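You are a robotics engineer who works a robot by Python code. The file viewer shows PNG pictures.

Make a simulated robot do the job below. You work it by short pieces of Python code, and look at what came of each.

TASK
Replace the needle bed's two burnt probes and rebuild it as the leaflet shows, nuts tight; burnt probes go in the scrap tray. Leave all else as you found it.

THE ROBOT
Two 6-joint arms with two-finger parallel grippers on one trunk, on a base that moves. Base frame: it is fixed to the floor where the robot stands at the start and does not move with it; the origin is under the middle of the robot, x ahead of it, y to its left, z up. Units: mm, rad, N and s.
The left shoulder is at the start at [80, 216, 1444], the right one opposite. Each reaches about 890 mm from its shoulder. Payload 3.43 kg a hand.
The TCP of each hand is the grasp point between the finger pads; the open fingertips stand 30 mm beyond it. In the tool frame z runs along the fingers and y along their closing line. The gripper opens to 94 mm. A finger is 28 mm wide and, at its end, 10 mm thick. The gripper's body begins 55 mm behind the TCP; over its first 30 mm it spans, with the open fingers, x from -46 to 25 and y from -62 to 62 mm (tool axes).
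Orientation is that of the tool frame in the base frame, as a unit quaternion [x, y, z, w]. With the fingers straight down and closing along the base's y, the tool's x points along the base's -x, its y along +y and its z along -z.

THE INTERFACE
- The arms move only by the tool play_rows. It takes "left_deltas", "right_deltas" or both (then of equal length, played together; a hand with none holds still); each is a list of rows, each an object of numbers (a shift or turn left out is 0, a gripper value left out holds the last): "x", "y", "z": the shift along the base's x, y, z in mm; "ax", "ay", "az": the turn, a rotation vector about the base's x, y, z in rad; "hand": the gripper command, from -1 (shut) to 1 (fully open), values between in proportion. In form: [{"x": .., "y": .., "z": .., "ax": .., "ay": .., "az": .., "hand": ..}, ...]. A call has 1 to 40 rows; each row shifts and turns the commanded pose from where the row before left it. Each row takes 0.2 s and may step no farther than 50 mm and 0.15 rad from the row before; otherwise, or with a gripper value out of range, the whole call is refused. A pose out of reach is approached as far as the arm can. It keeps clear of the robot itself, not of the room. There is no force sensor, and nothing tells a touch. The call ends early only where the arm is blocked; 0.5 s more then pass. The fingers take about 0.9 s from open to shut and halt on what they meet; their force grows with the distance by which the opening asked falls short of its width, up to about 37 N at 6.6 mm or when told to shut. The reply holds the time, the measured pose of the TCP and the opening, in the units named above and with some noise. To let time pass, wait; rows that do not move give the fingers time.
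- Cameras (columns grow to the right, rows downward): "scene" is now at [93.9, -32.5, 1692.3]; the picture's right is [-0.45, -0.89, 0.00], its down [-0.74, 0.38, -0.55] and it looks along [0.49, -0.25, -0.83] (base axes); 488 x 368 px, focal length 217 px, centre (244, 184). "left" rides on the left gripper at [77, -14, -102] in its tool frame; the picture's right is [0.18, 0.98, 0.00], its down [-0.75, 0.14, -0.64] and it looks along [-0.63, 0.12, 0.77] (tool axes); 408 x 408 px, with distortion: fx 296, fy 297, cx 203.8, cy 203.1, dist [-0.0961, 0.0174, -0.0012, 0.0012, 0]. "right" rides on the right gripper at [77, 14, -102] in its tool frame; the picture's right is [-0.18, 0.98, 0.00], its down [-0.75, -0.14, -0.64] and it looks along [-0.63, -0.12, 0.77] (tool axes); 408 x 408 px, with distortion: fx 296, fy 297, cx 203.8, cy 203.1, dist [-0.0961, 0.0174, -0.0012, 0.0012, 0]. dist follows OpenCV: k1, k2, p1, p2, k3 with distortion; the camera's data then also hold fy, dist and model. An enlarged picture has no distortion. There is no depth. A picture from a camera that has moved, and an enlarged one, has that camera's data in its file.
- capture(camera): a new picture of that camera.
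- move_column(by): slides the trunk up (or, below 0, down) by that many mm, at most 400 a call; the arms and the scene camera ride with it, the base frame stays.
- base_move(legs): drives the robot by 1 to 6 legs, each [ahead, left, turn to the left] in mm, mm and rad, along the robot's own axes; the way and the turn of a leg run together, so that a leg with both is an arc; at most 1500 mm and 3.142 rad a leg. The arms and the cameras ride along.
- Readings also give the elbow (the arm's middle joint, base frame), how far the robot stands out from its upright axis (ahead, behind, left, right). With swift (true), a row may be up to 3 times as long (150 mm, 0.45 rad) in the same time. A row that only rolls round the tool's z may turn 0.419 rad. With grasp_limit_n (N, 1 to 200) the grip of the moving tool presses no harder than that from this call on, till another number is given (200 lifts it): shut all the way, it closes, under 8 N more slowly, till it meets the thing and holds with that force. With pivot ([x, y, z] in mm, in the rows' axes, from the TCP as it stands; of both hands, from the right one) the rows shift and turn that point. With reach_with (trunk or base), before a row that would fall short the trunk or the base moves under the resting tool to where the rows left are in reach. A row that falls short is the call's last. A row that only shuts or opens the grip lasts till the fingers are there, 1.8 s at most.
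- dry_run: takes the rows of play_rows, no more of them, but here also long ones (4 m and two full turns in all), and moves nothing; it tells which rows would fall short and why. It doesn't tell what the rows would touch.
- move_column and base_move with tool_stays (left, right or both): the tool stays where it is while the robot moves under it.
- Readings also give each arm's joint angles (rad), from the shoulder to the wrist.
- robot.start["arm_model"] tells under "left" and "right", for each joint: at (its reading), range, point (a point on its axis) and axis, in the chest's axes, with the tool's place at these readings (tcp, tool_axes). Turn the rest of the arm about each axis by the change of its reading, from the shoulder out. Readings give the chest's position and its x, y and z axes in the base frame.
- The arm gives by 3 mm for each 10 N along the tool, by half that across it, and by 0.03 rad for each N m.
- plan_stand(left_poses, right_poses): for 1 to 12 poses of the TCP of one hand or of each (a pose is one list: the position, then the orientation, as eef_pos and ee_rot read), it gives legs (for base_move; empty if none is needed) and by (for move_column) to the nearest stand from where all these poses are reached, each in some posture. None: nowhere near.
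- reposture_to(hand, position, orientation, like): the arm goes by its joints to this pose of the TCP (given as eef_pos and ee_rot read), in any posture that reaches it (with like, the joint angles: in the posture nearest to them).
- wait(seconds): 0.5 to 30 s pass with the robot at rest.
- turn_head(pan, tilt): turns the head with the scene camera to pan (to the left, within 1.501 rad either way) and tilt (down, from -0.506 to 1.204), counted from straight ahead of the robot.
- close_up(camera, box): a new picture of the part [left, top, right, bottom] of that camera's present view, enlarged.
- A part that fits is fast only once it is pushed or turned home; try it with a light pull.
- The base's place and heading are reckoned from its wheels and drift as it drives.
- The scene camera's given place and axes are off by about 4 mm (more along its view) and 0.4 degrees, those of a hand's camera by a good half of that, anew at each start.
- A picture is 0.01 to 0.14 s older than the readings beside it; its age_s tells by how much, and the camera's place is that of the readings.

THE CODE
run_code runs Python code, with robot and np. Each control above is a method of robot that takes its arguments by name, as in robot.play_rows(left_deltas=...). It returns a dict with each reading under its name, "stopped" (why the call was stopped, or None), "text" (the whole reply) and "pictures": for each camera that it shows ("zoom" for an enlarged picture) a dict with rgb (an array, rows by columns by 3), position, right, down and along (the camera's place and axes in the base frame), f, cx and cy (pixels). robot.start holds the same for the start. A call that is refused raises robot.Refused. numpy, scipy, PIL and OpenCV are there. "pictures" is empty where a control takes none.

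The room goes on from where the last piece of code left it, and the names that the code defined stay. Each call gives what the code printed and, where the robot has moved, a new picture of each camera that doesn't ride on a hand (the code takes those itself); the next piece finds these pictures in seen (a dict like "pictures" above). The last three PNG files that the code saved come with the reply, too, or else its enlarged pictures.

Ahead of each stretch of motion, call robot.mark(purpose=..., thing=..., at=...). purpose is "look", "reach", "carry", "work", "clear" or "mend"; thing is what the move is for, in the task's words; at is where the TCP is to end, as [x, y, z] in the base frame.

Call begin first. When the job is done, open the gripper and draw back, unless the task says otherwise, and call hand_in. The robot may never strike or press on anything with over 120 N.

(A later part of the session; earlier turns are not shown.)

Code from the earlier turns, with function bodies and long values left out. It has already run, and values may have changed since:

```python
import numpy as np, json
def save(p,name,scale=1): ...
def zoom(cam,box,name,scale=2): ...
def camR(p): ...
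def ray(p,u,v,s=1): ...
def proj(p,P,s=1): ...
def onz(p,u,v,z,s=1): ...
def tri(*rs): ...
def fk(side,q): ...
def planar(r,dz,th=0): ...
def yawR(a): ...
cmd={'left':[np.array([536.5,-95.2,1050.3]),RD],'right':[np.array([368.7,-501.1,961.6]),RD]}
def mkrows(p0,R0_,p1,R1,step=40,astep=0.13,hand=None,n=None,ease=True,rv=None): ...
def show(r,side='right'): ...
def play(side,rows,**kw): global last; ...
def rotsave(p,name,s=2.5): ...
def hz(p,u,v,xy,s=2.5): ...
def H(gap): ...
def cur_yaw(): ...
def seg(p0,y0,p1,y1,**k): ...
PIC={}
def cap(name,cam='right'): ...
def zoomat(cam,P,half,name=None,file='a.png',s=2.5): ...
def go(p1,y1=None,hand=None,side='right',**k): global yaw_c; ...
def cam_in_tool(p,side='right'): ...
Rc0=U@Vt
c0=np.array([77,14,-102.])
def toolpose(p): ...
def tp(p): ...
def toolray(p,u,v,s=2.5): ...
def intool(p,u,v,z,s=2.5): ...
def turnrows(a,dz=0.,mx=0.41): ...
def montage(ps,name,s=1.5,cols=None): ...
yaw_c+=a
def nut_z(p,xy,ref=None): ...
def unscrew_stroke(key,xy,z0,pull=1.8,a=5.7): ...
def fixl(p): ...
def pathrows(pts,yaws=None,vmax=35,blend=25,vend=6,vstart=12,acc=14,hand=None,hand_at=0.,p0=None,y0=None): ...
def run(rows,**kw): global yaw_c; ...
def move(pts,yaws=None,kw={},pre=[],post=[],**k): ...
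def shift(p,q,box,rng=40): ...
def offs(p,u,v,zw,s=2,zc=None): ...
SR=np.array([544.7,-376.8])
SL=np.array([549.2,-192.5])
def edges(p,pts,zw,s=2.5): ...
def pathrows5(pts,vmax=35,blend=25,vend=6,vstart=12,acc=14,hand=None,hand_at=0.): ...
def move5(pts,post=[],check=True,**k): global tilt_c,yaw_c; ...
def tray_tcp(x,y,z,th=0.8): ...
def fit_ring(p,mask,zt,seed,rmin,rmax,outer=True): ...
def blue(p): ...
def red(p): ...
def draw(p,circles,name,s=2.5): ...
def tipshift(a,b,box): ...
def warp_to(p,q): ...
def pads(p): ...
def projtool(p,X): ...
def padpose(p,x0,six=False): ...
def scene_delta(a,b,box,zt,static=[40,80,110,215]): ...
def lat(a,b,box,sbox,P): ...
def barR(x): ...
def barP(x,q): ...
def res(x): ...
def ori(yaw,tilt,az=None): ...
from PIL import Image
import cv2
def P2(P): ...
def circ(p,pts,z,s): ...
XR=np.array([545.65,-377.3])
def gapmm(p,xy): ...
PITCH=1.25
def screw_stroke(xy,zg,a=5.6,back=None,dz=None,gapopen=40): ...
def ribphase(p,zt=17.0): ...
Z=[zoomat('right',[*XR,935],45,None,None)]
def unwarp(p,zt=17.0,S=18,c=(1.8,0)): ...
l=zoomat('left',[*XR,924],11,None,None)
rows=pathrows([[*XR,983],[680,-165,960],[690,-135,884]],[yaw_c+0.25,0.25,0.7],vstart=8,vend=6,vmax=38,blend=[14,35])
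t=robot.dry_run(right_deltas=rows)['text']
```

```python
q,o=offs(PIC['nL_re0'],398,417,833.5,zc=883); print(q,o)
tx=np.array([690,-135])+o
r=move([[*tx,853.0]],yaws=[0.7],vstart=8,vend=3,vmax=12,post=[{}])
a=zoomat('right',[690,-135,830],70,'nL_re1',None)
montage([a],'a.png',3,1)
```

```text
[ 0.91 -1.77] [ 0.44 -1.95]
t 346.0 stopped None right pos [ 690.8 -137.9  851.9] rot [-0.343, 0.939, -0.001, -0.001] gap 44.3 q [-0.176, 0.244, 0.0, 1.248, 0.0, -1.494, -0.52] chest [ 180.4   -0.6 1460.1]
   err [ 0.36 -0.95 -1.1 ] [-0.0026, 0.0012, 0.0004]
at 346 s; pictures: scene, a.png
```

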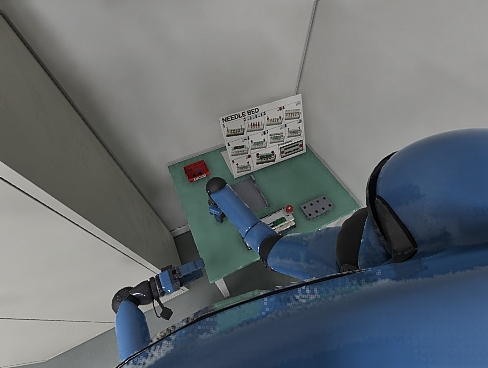

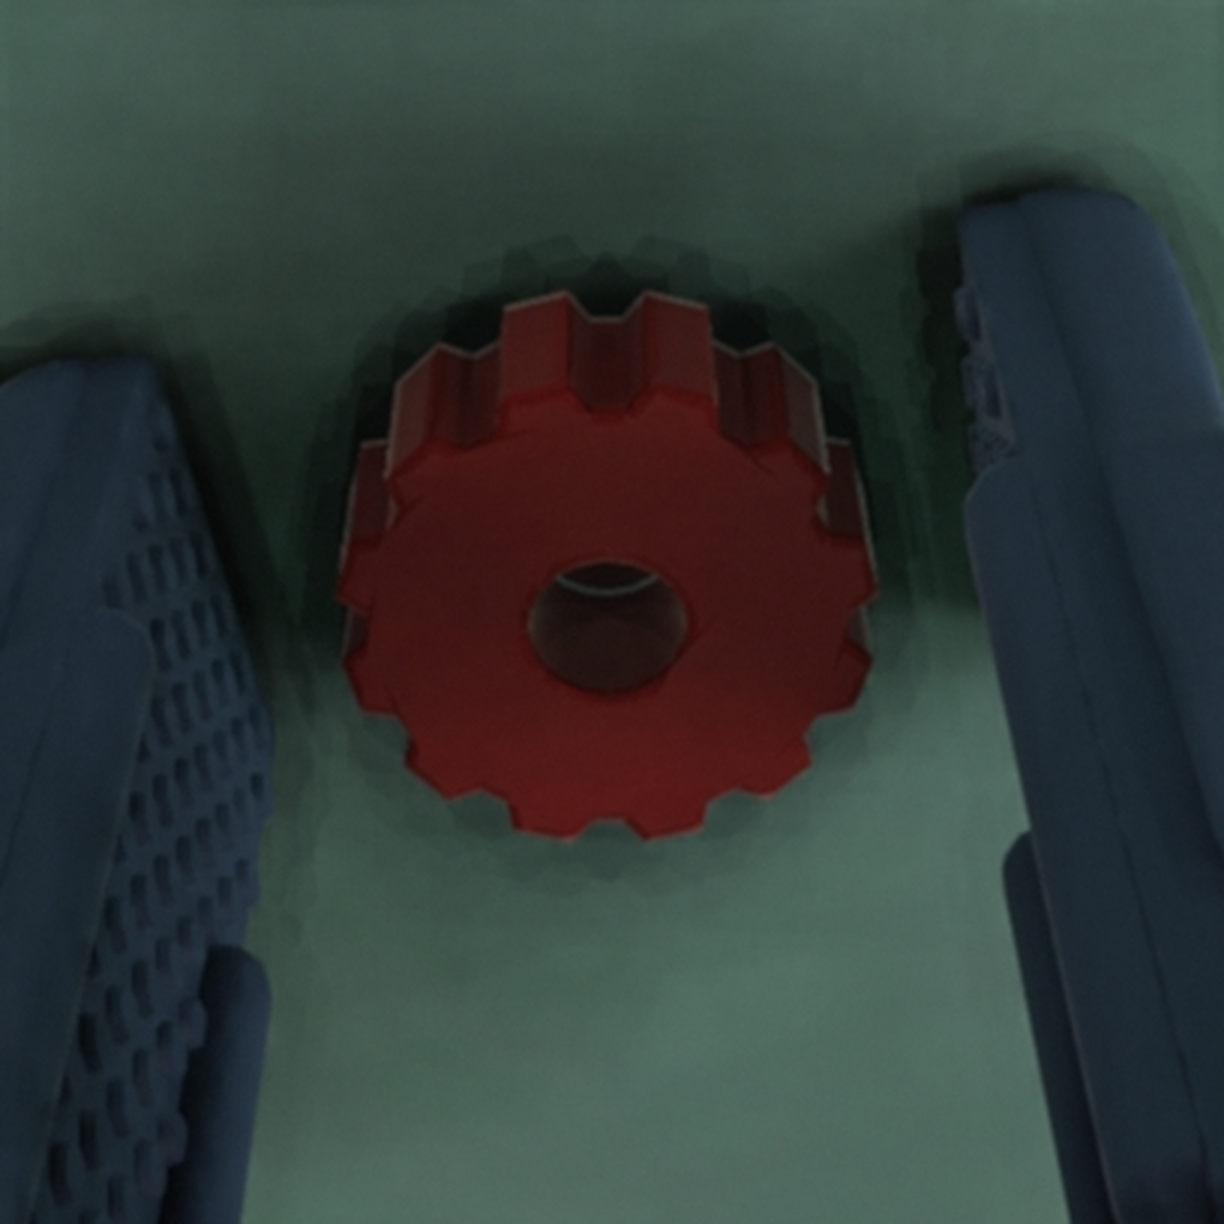

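```python
q,o=offs(PIC['nL_re1'],609,626,833.5,3,zc=852.7); print(q,o)
r=run([{'x':float(o[0]),'y':float(o[1])},{'hand':-1}])
p0=cmd['right'][0].copy()
YL=2.2
if 25<r['right_finger_gap']<32:
    robot.mark(purpose='carry',thing='left nut',at=[549.2,-193.4,958])
    r=move([[p0[0]-4,p0[1]-2,955],[583,-180,984],[549.2,-193.4,974.6]],yaws=[1.2,2.05,YL],vstart=8,vend=4,vmax=35,blend=[30,15],post=[{}])
a=zoomat('right',[*SL,945],65,'nL_re3',None)
b=zoomat('left',[*SL,938],22,'nL_re3l',None)
montage([a],'a.png',3.5,1); montage([b],'b.png',3,1)
```

```text
[-0.75  0.89] [-0.    1.16]
t 346.9 stopped None right pos [ 690.3 -136.6  852.3] rot [-0.343, 0.939, -0.001, -0.002] gap 28.6 q [-0.18, 0.244, 0.0, 1.248, 0.0, -1.494, -0.517] chest [ 180.2   -0.7 1460.1]
   err [-0.14 -0.82 -0.7 ] [-0.0033, 0.0031, 0.0004]
t 349.9 stopped None right pos [ 549.5 -192.1  973.5] rot [0.892, -0.453, 0.0, 0.002] gap 28.6 q [-0.079, -0.154, 0.0, 2.098, -0.003, -1.948, -2.119] chest [ 180.1   -0.7 1460.1]
   err [ 0.3  1.3 -1.1] [-0.0036, 0.0018, 0.0018]
at 350 s; pictures: scene, a.png, b.png
```

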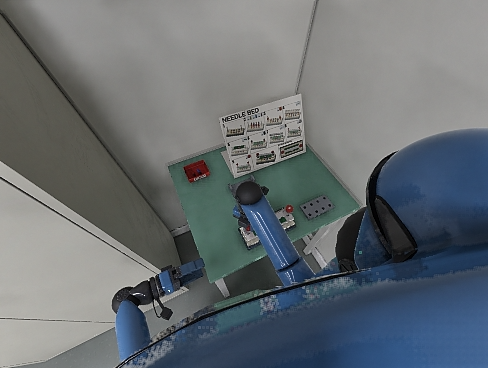

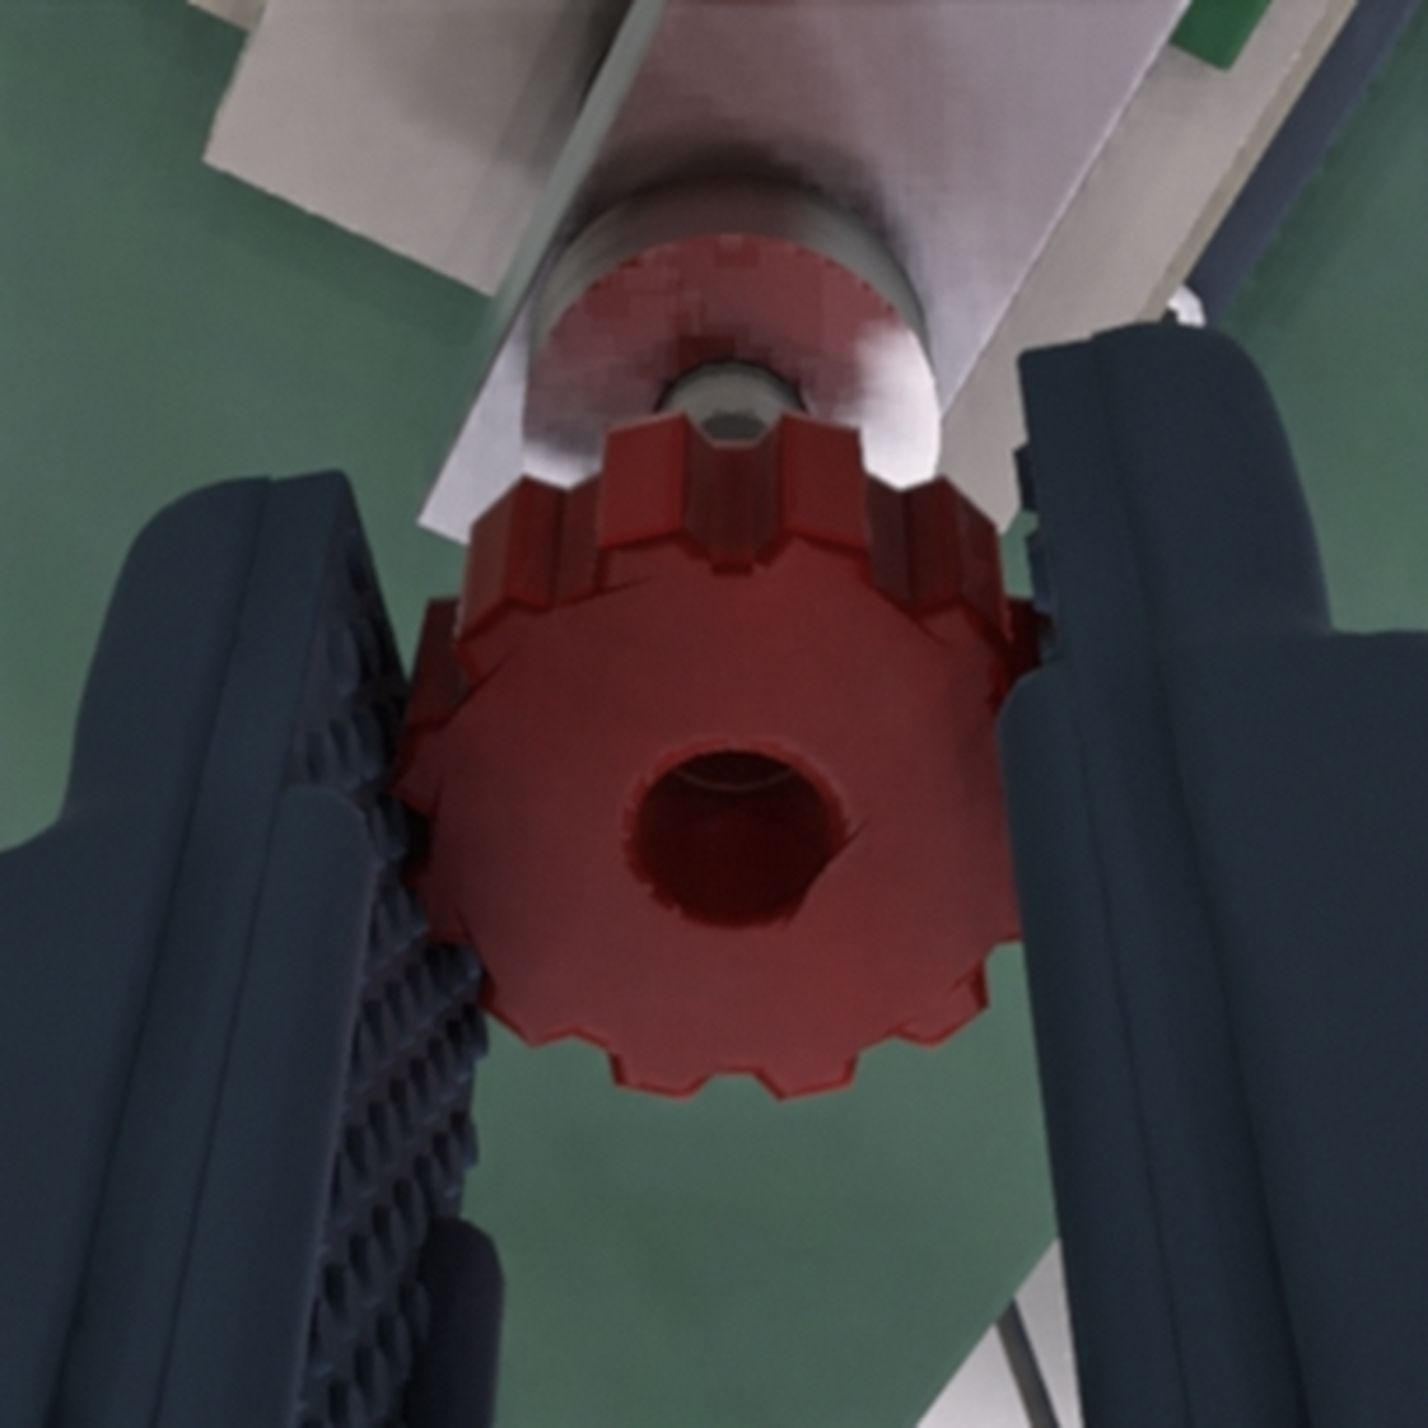

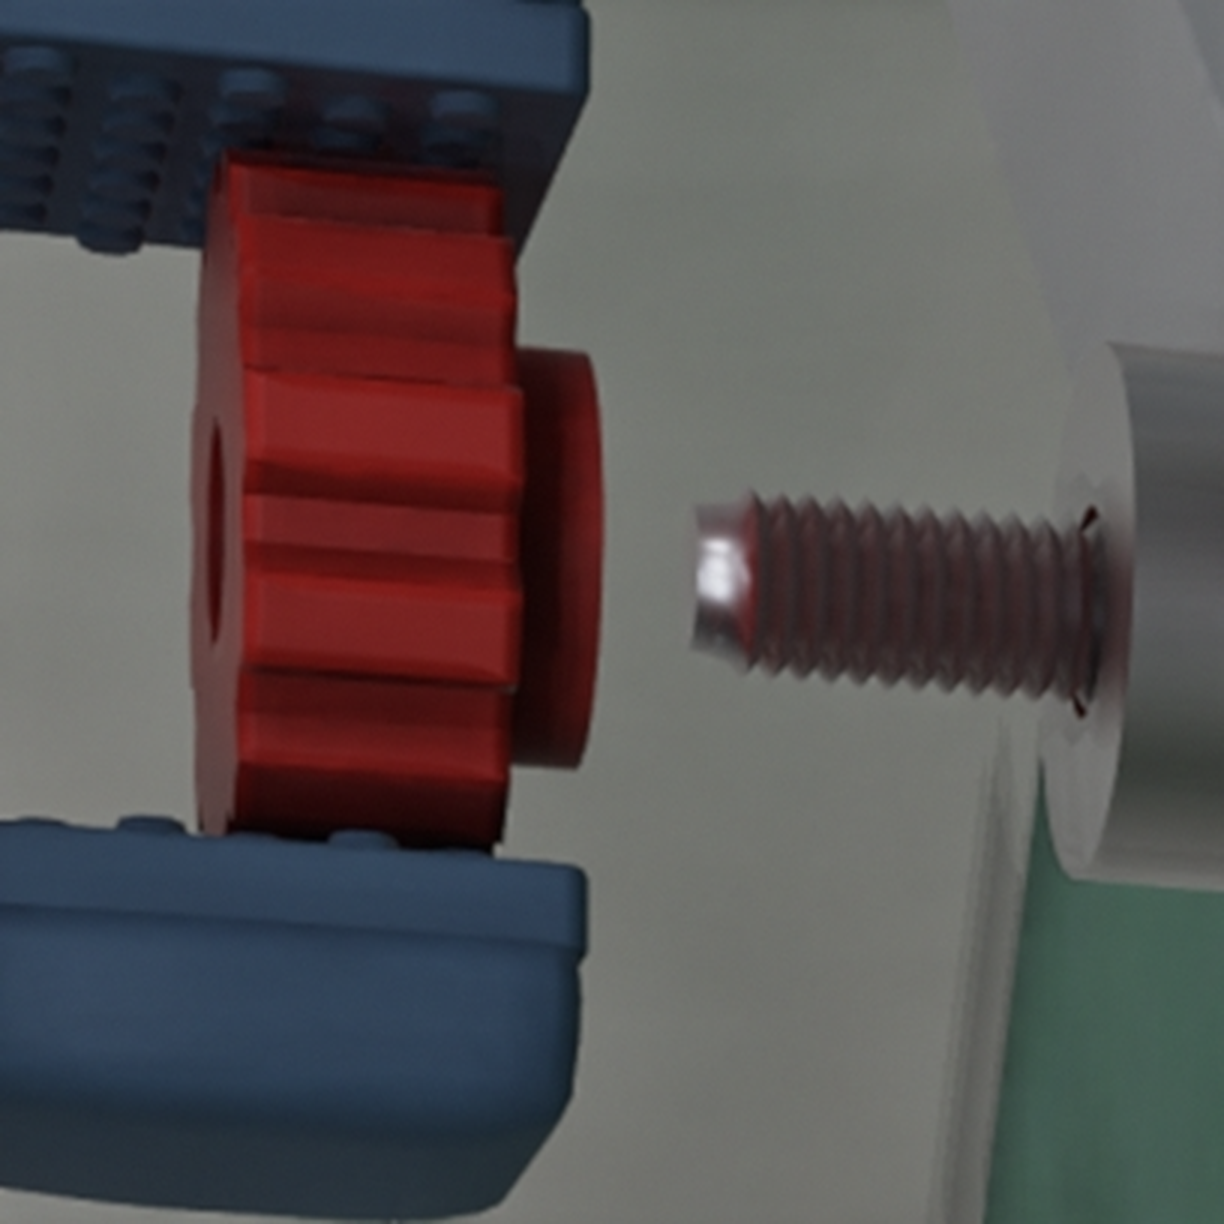

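```python
p=PIC['nL_re3']; zt=17.5
n=circ(p,[(735,735),(620,836),(850,830),(735,931)],zt,3.5); no=circ(p,[(675,532),(793,532),(394,790),(690,1098),(780,1100),(933,1047),(533,1047),(510,598),(960,600)],zt,3.5)
w=circ(p,[(732,233),(522,430),(942,430),(552,328),(905,322),(640,254),(825,254)],zt+35.5,3.5)
d=cmd['right'][1].as_matrix()@np.r_[w[:2]-0.5*(n[:2]+no[:2]),0]
print(n,no,w,d, d[:2]@[0.922,0.387])
```

```text
[ 1.31 -0.14  5.09] [ 1.39 -0.22 14.92] [ 3.07 -0.   10.97] [ 0.86 -1.5  -0.  ] 0.21759130864777676
at 350 s; pictures: none, as the robot has not moved
```

```python
XL=np.array([549.55,-194.6])
r=move([[*XL,972.8],[*XL,961]],yaws=[YL]*2,vstart=2,vend=2,vmax=3.5,blend=1,post=[{}])
a=zoomat('right',[*SL,935],50,'nL_re4',None)
b=zoomat('left',[*SL,926],17,'nL_re4l',None)
montage([a,b],'a.png',2.4,2)
```

```text
t 351.1 stopped None right pos [ 550.5 -194.   959.1] rot [0.891, -0.454, -0.001, 0.002] gap 28.6 q [-0.072, -0.159, 0.0, 2.061, -0.002, -1.906, -2.124] chest [ 178.7    1.1 1460.6]
   err [ 0.95  0.6  -1.9 ] [-0.0027, 0.0036, -0.0009]
at 351 s; pictures: scene, a.png
```

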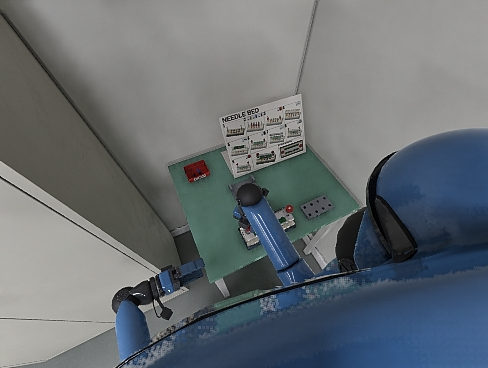

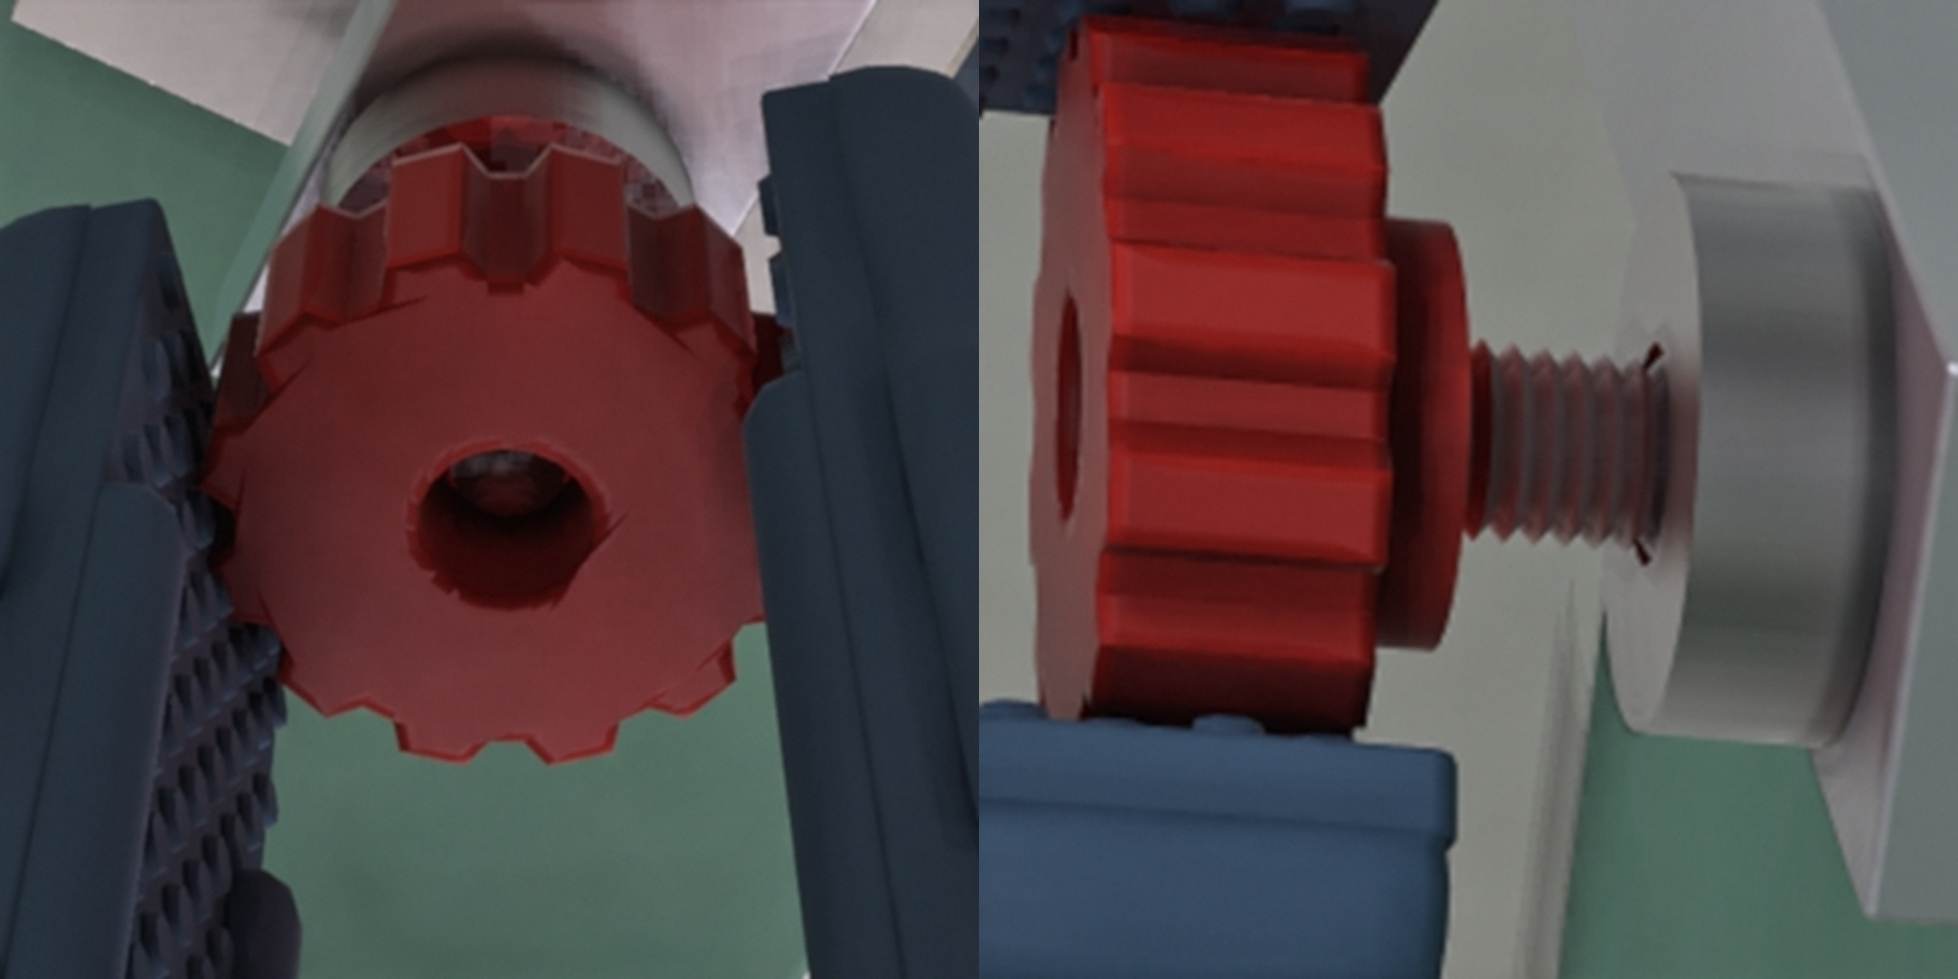

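```python
XL=np.array([549.35,-194.3])
robot.mark(purpose='work',thing='left nut',at=[*XL,952.5])
r=move([[*XL,955.5]],yaws=[YL],vstart=2,vend=1,vmax=2,post=[{}])
b0=zoomat('left',[*SL,924],16,'nL_re7l',None); a0=zoomat('right',[*SL,935],60,None,None)
A=4.95
r=run(turnrows(-A,-PITCH*A/2/np.pi)+[{}])
b=zoomat('left',[*SL,924],16,'nL_re8l',None)
a=zoomat('right',[*SL,935],60,'nL_re8',None)
print(cmd['right'][0],yaw_c,ribphase(a0),ribphase(a))
montage([b0,b,a0,a],'a.png',2,2)
```

```text
t 352.0 stopped None right pos [ 550.2 -193.3  955.3] rot [0.891, -0.455, 0.0, 0.002] gap 28.9 q [-0.07, -0.164, 0.0, 2.053, 0.002, -1.89, -2.124] chest [ 178.7    1.5 1460.8]
   err [ 0.85  1.   -0.2 ] [-0.0036, 0.0018, -0.0027]
t 355.2 stopped None right pos [ 550.3 -193.6  954.2] rot [0.98, 0.197, -0.001, 0.002] gap 28.9 q [-0.072, -0.166, 0.0, 2.051, -0.002, -1.885, 2.824] chest [ 178.6    1.5 1460.6]
   err [ 0.95  0.7  -0.32] [-0.0043, 0.0012, 0.0052]
[ 549.35 -194.3   954.52] -2.75 (-0.075, 28.5) (-0.069, 28.3)
at 355 s; pictures: scene, a.png
```

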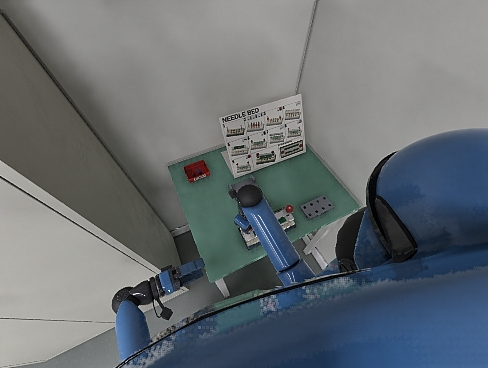

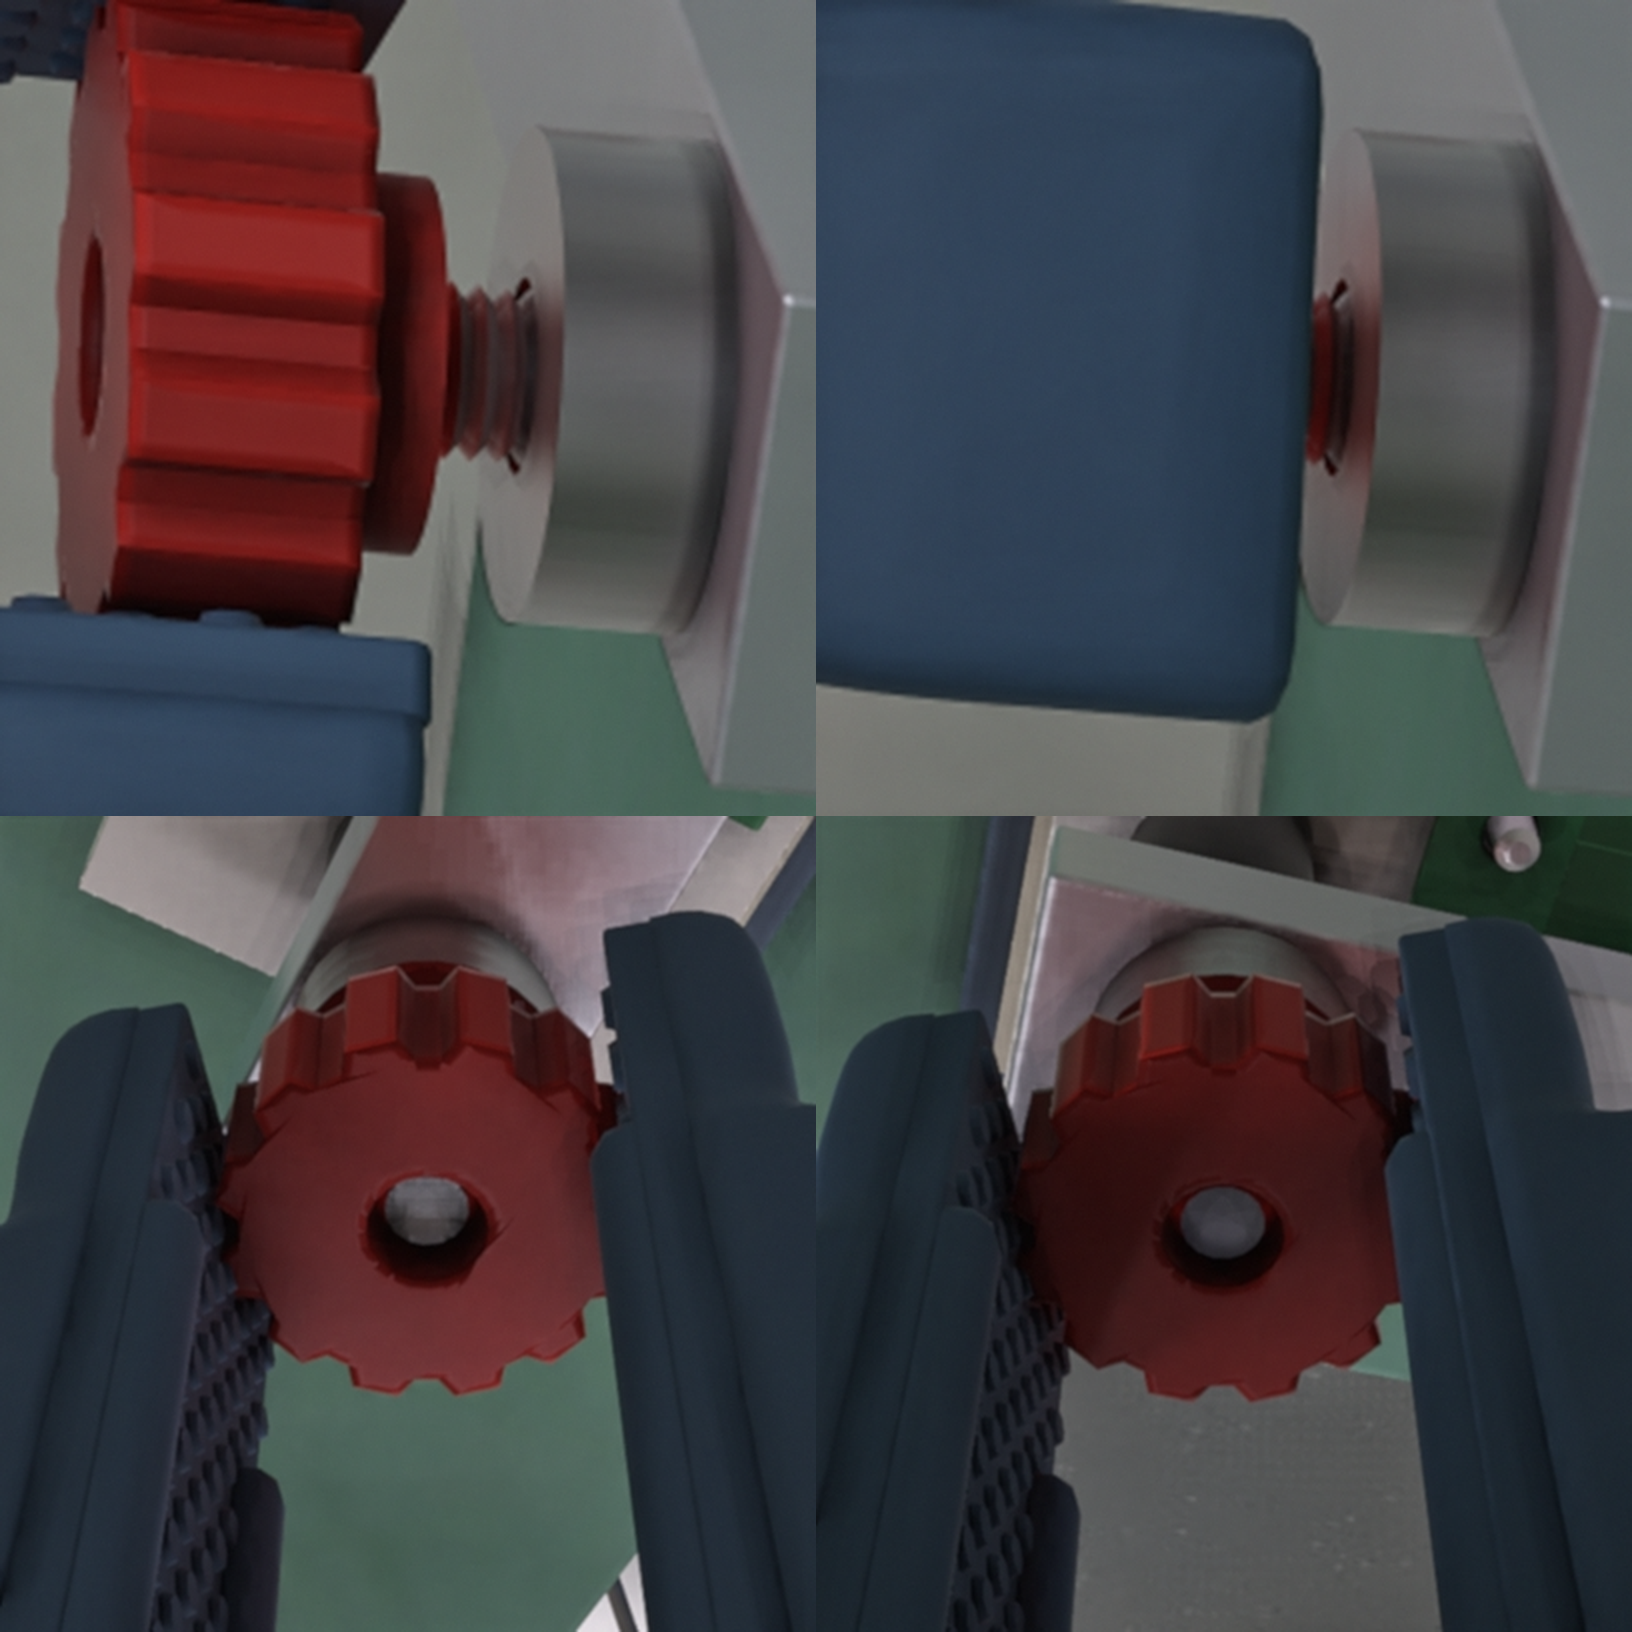

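```python
Q1=screw_stroke(XL,956.5)
montage([b0]+Q1[2:]+Q1[:2],'a.png',1.5,3)
```

```text
t 360.0 stopped None right pos [ 549.3 -193.7  954.2] rot [0.99, -0.142, 0.001, 0.0] gap 28.8 q [-0.073, -0.169, 0.0, 2.051, -0.002, -1.878, -2.779] chest [ 180.2    1.1 1460.5]
   err [-0.05  0.6  -2.3 ] [-0.0003, -0.002, 0.0067]
t 363.4 stopped None right pos [ 550.  -192.7  952. ] rot [0.981, 0.194, 0.002, 0.0] gap 28.8 q [-0.07, -0.171, 0.0, 2.047, 0.002, -1.871, 2.827] chest [ 179.9    1.3 1460.5]
   err [ 0.65  1.6  -3.39] [0.0008, -0.0039, -0.0011]
at 363 s; pictures: scene, a.png
```

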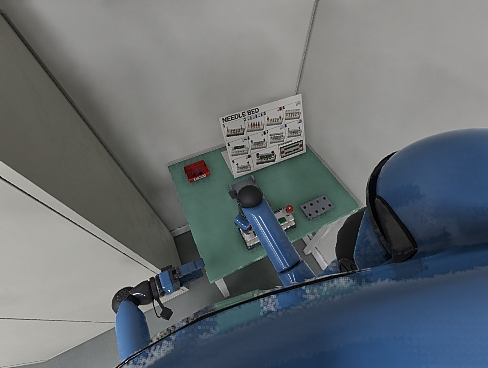

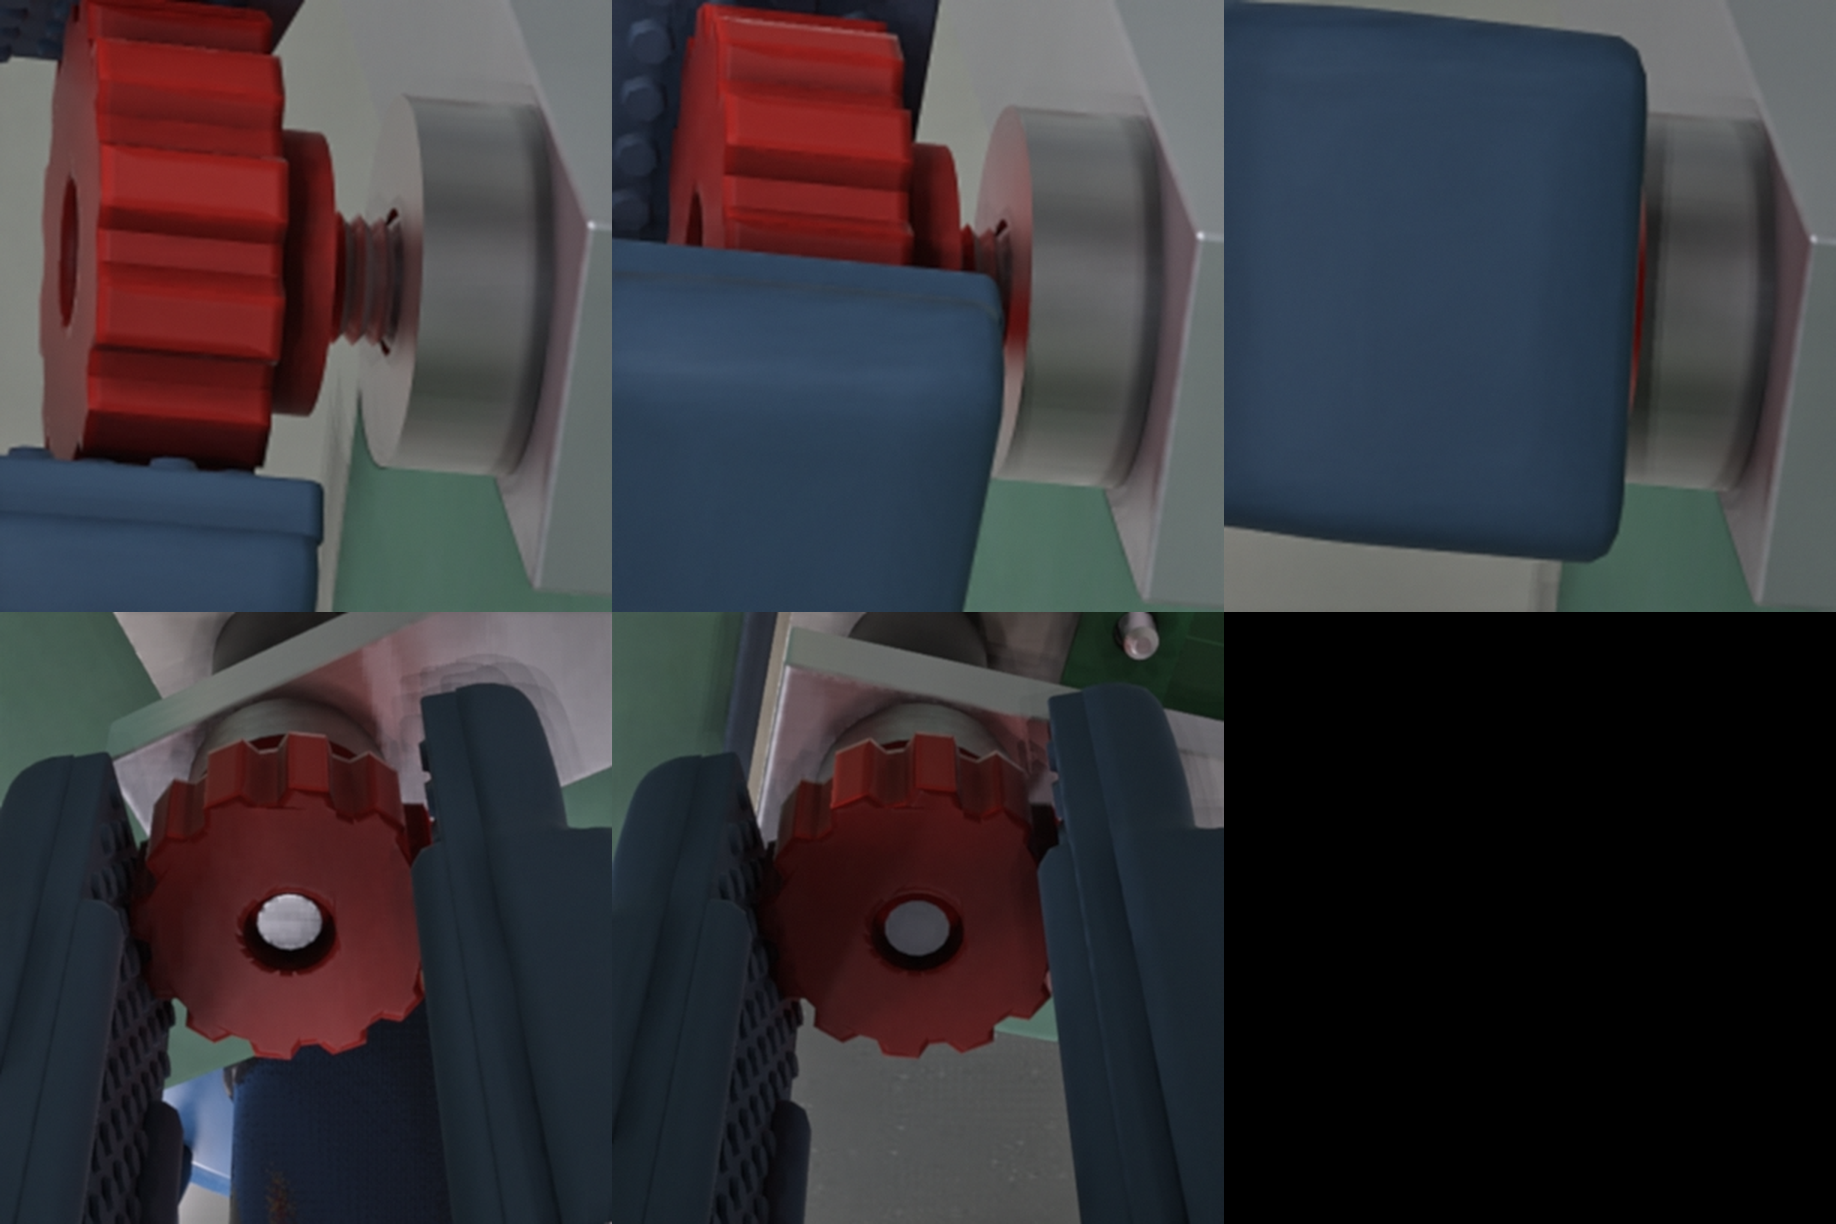

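```python
Q2=screw_stroke(XL,955.9)
Q3=screw_stroke(XL,954.8)
print([ribphase(p) for p in Q1[:2]+Q2[:2]+Q3[:2]])
montage(Q2+Q3,'a.png',1.2,4)
```

```text
t 368.1 stopped None right pos [ 549.6 -192.8  951.9] rot [0.989, -0.147, -0.002, -0.002] gap 28.2 q [-0.072, -0.168, 0.0, 2.044, 0.003, -1.88, -2.772] chest [ 179.8    0.9 1460.5]
   err [ 0.25  1.5  -4.  ] [0.0045, 0.0034, -0.0035]
t 371.5 stopped None right pos [ 548.8 -193.4  951.1] rot [0.981, 0.194, -0.002, -0.001] gap 28.2 q [-0.072, -0.169, 0.0, 2.042, 0.0, -1.876, 2.824] chest [ 180.2    1.2 1460.5]
   err [-0.55  0.9  -3.69] [0.0012, 0.0043, -0.0011]
t 376.0 stopped None right pos [ 549.5 -193.3  951. ] rot [0.99, -0.144, -0.002, 0.001] gap 28.6 q [-0.073, -0.168, 0.0, 2.044, -0.002, -1.88, -2.777] chest [ 179.7    0.9 1460.5]
   err [ 0.15  1.   -3.8 ] [-0.0014, 0.0042, 0.0027]
t 379.4 stopped None right pos [ 548.3 -193.1  951.4] rot [0.981, 0.193, -0.001, 0.001] gap 28.6 q [-0.073, -0.169, 0.0, 2.042, -0.003, -1.873, 2.827] chest [ 179.9    1.3 1460.5]
   err [-1.05  1.2  -2.29] [-0.0024, 0.0016, -0.0031]
[(-0.22, 23.3), (-0.22, 26.3), (0.172, 24.9), (0.169, 25.8), (-0.004, 30.1), (-0.002, 29.2)]
at 379 s; pictures: scene, a.png
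```

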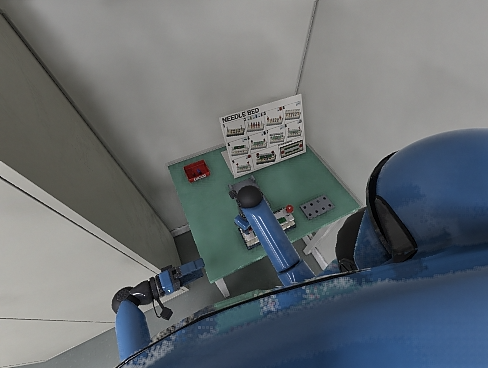

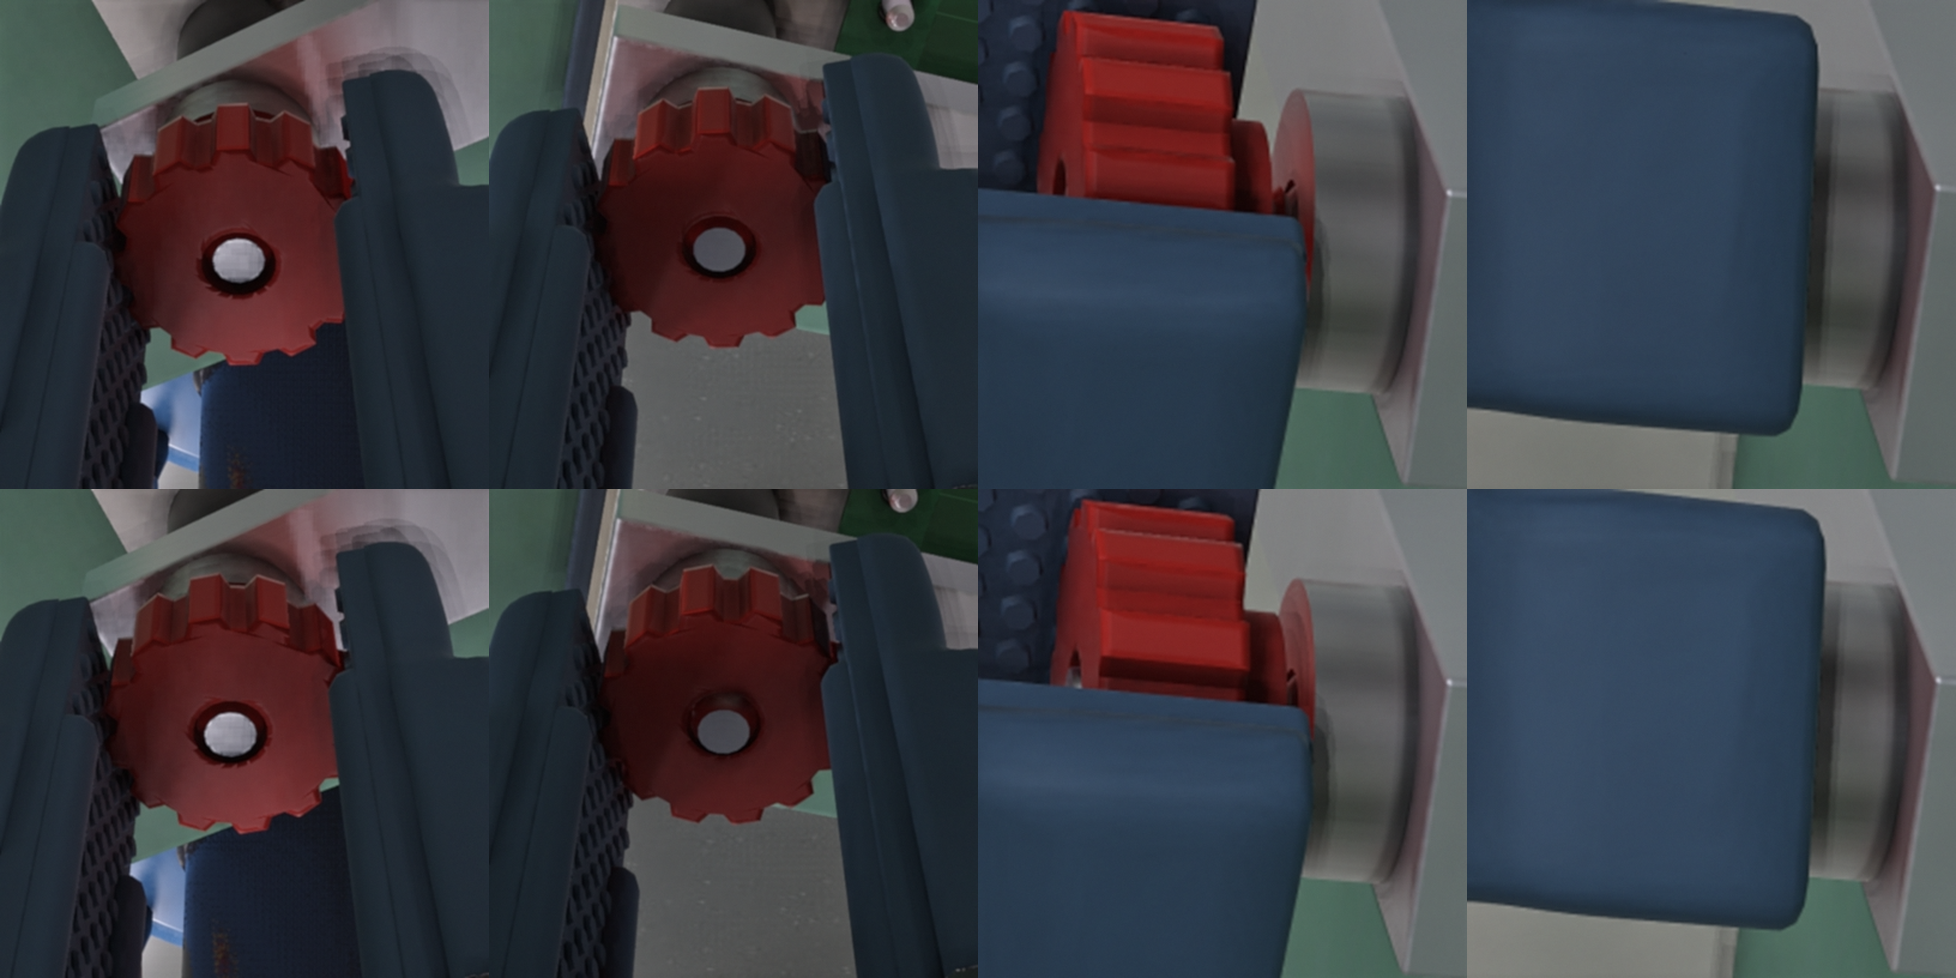

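```python
r=run([dict(hand=H(40))]+turnrows(5.0,953.9-cmd['right'][0][2])+[dict(hand=-1)])
Z=[zoomat('right',[*XL,935],45,None,None)]; print(ribphase(Z[-1]))
rows=[dict(az=-0.2,z=-0.04)]+[dict(az=-0.4,z=-0.08)]*7+[dict(az=-0.3,z=-0.05)]+[dict(az=-0.2)]*2+[dict(az=-0.15),{}]
r=run(rows)
Z.append(zoomat('right',[*XL,935],45,None,None)); print(ribphase(Z[-1]),yaw_c)
L=[zoomat('left',[*XL,924],16,None,None)]
montage(Z+L,'b.png',1.6,3)
Image.fromarray(np.hstack([unwarp(p) for p in Z[-2:]])).save('/tmp/a.png')
```

```text
t 384.0 stopped None right pos [ 549.9 -193.8  949.9] rot [0.903, -0.43, -0.002, 0.001] gap 28.6 q [-0.07, -0.168, 0.0, 2.033, 0.0, -1.869, -2.178] chest [ 180.     0.9 1460.5]
   err [ 0.55  0.5  -4.  ] [-0.0001, 0.0045, 0.0028]
(-0.21, 9.7)
t 386.9 stopped None right pos [ 550.2 -194.7  948.1] rot [0.714, 0.7, -0.001, -0.001] gap 28.1 q [-0.068, -0.169, 0.0, 2.033, 0.002, -1.866, 1.665] chest [ 179.9    1.  1460.5]
   err [ 0.85 -0.4  -5.15] [0.0, 0.0028, 0.0094]
(0.206, 25.4) -1.6
at 387 s; pictures: scene, b.png, a.png
```

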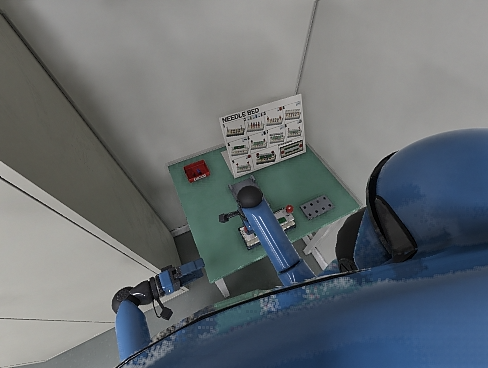

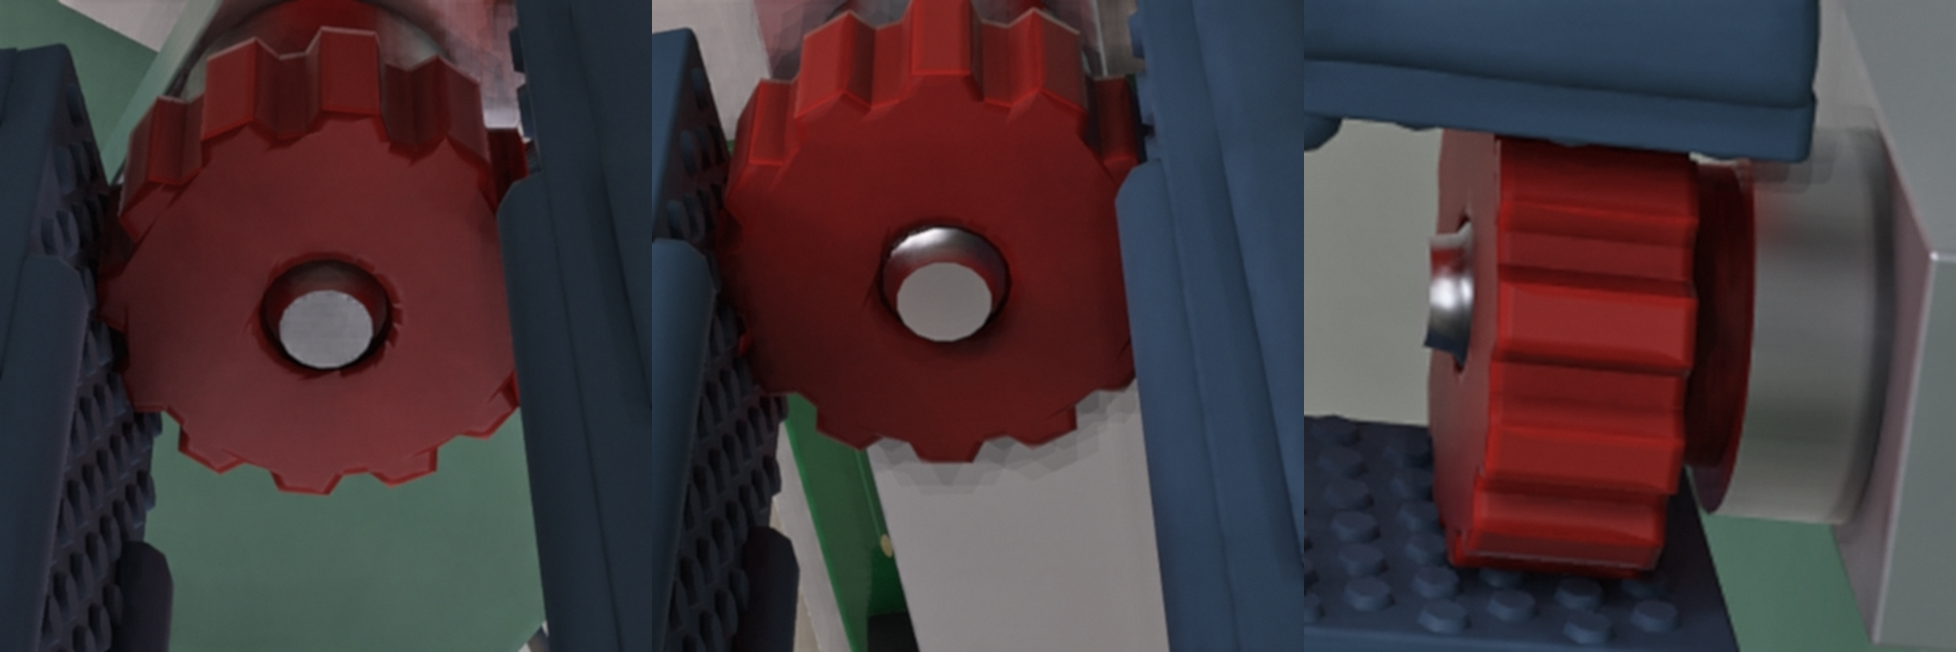

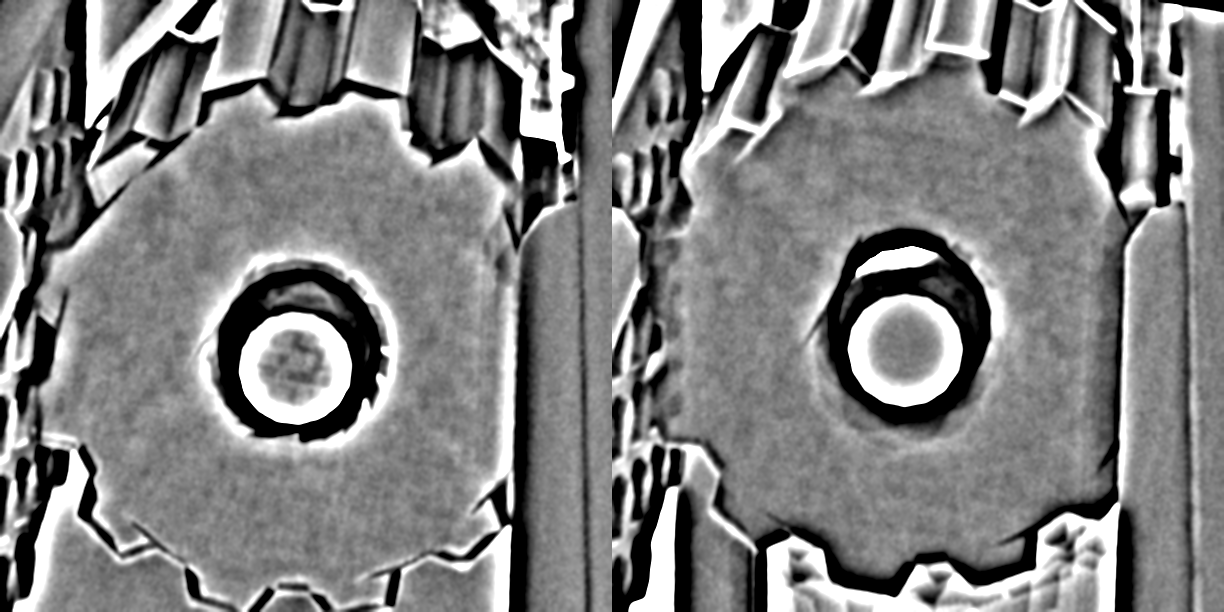

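```python
r=run([dict(az=-0.12),dict(az=-0.18),dict(az=-0.1),{}])
Z.append(zoomat('right',[*XL,935],45,None,None)); print(ribphase(Z[-1],zt=14),ribphase(Z[-2],zt=14),yaw_c)
L.append(zoomat('left',[*XL,924],16,None,None))
montage(L[-2:],'b.png',2,2)
Image.fromarray(np.hstack([unwarp(p,zt=14) for p in Z[-2:]])).save('/tmp/a.png')
```

```text
t 387.9 stopped None right pos [ 549.9 -194.6  948.2] rot [0.836, 0.548, -0.001, 0.0] gap 28.2 q [-0.07, -0.171, 0.0, 2.035, 0.002, -1.866, 2.054] chest [ 179.7    1.1 1460.4]
   err [ 0.55 -0.3  -5.05] [-0.0011, 0.0017, 0.0189]
(0.109, 21.6) (0.183, 24.3) -2.0
at 388 s; pictures: scene, b.png, a.png
```

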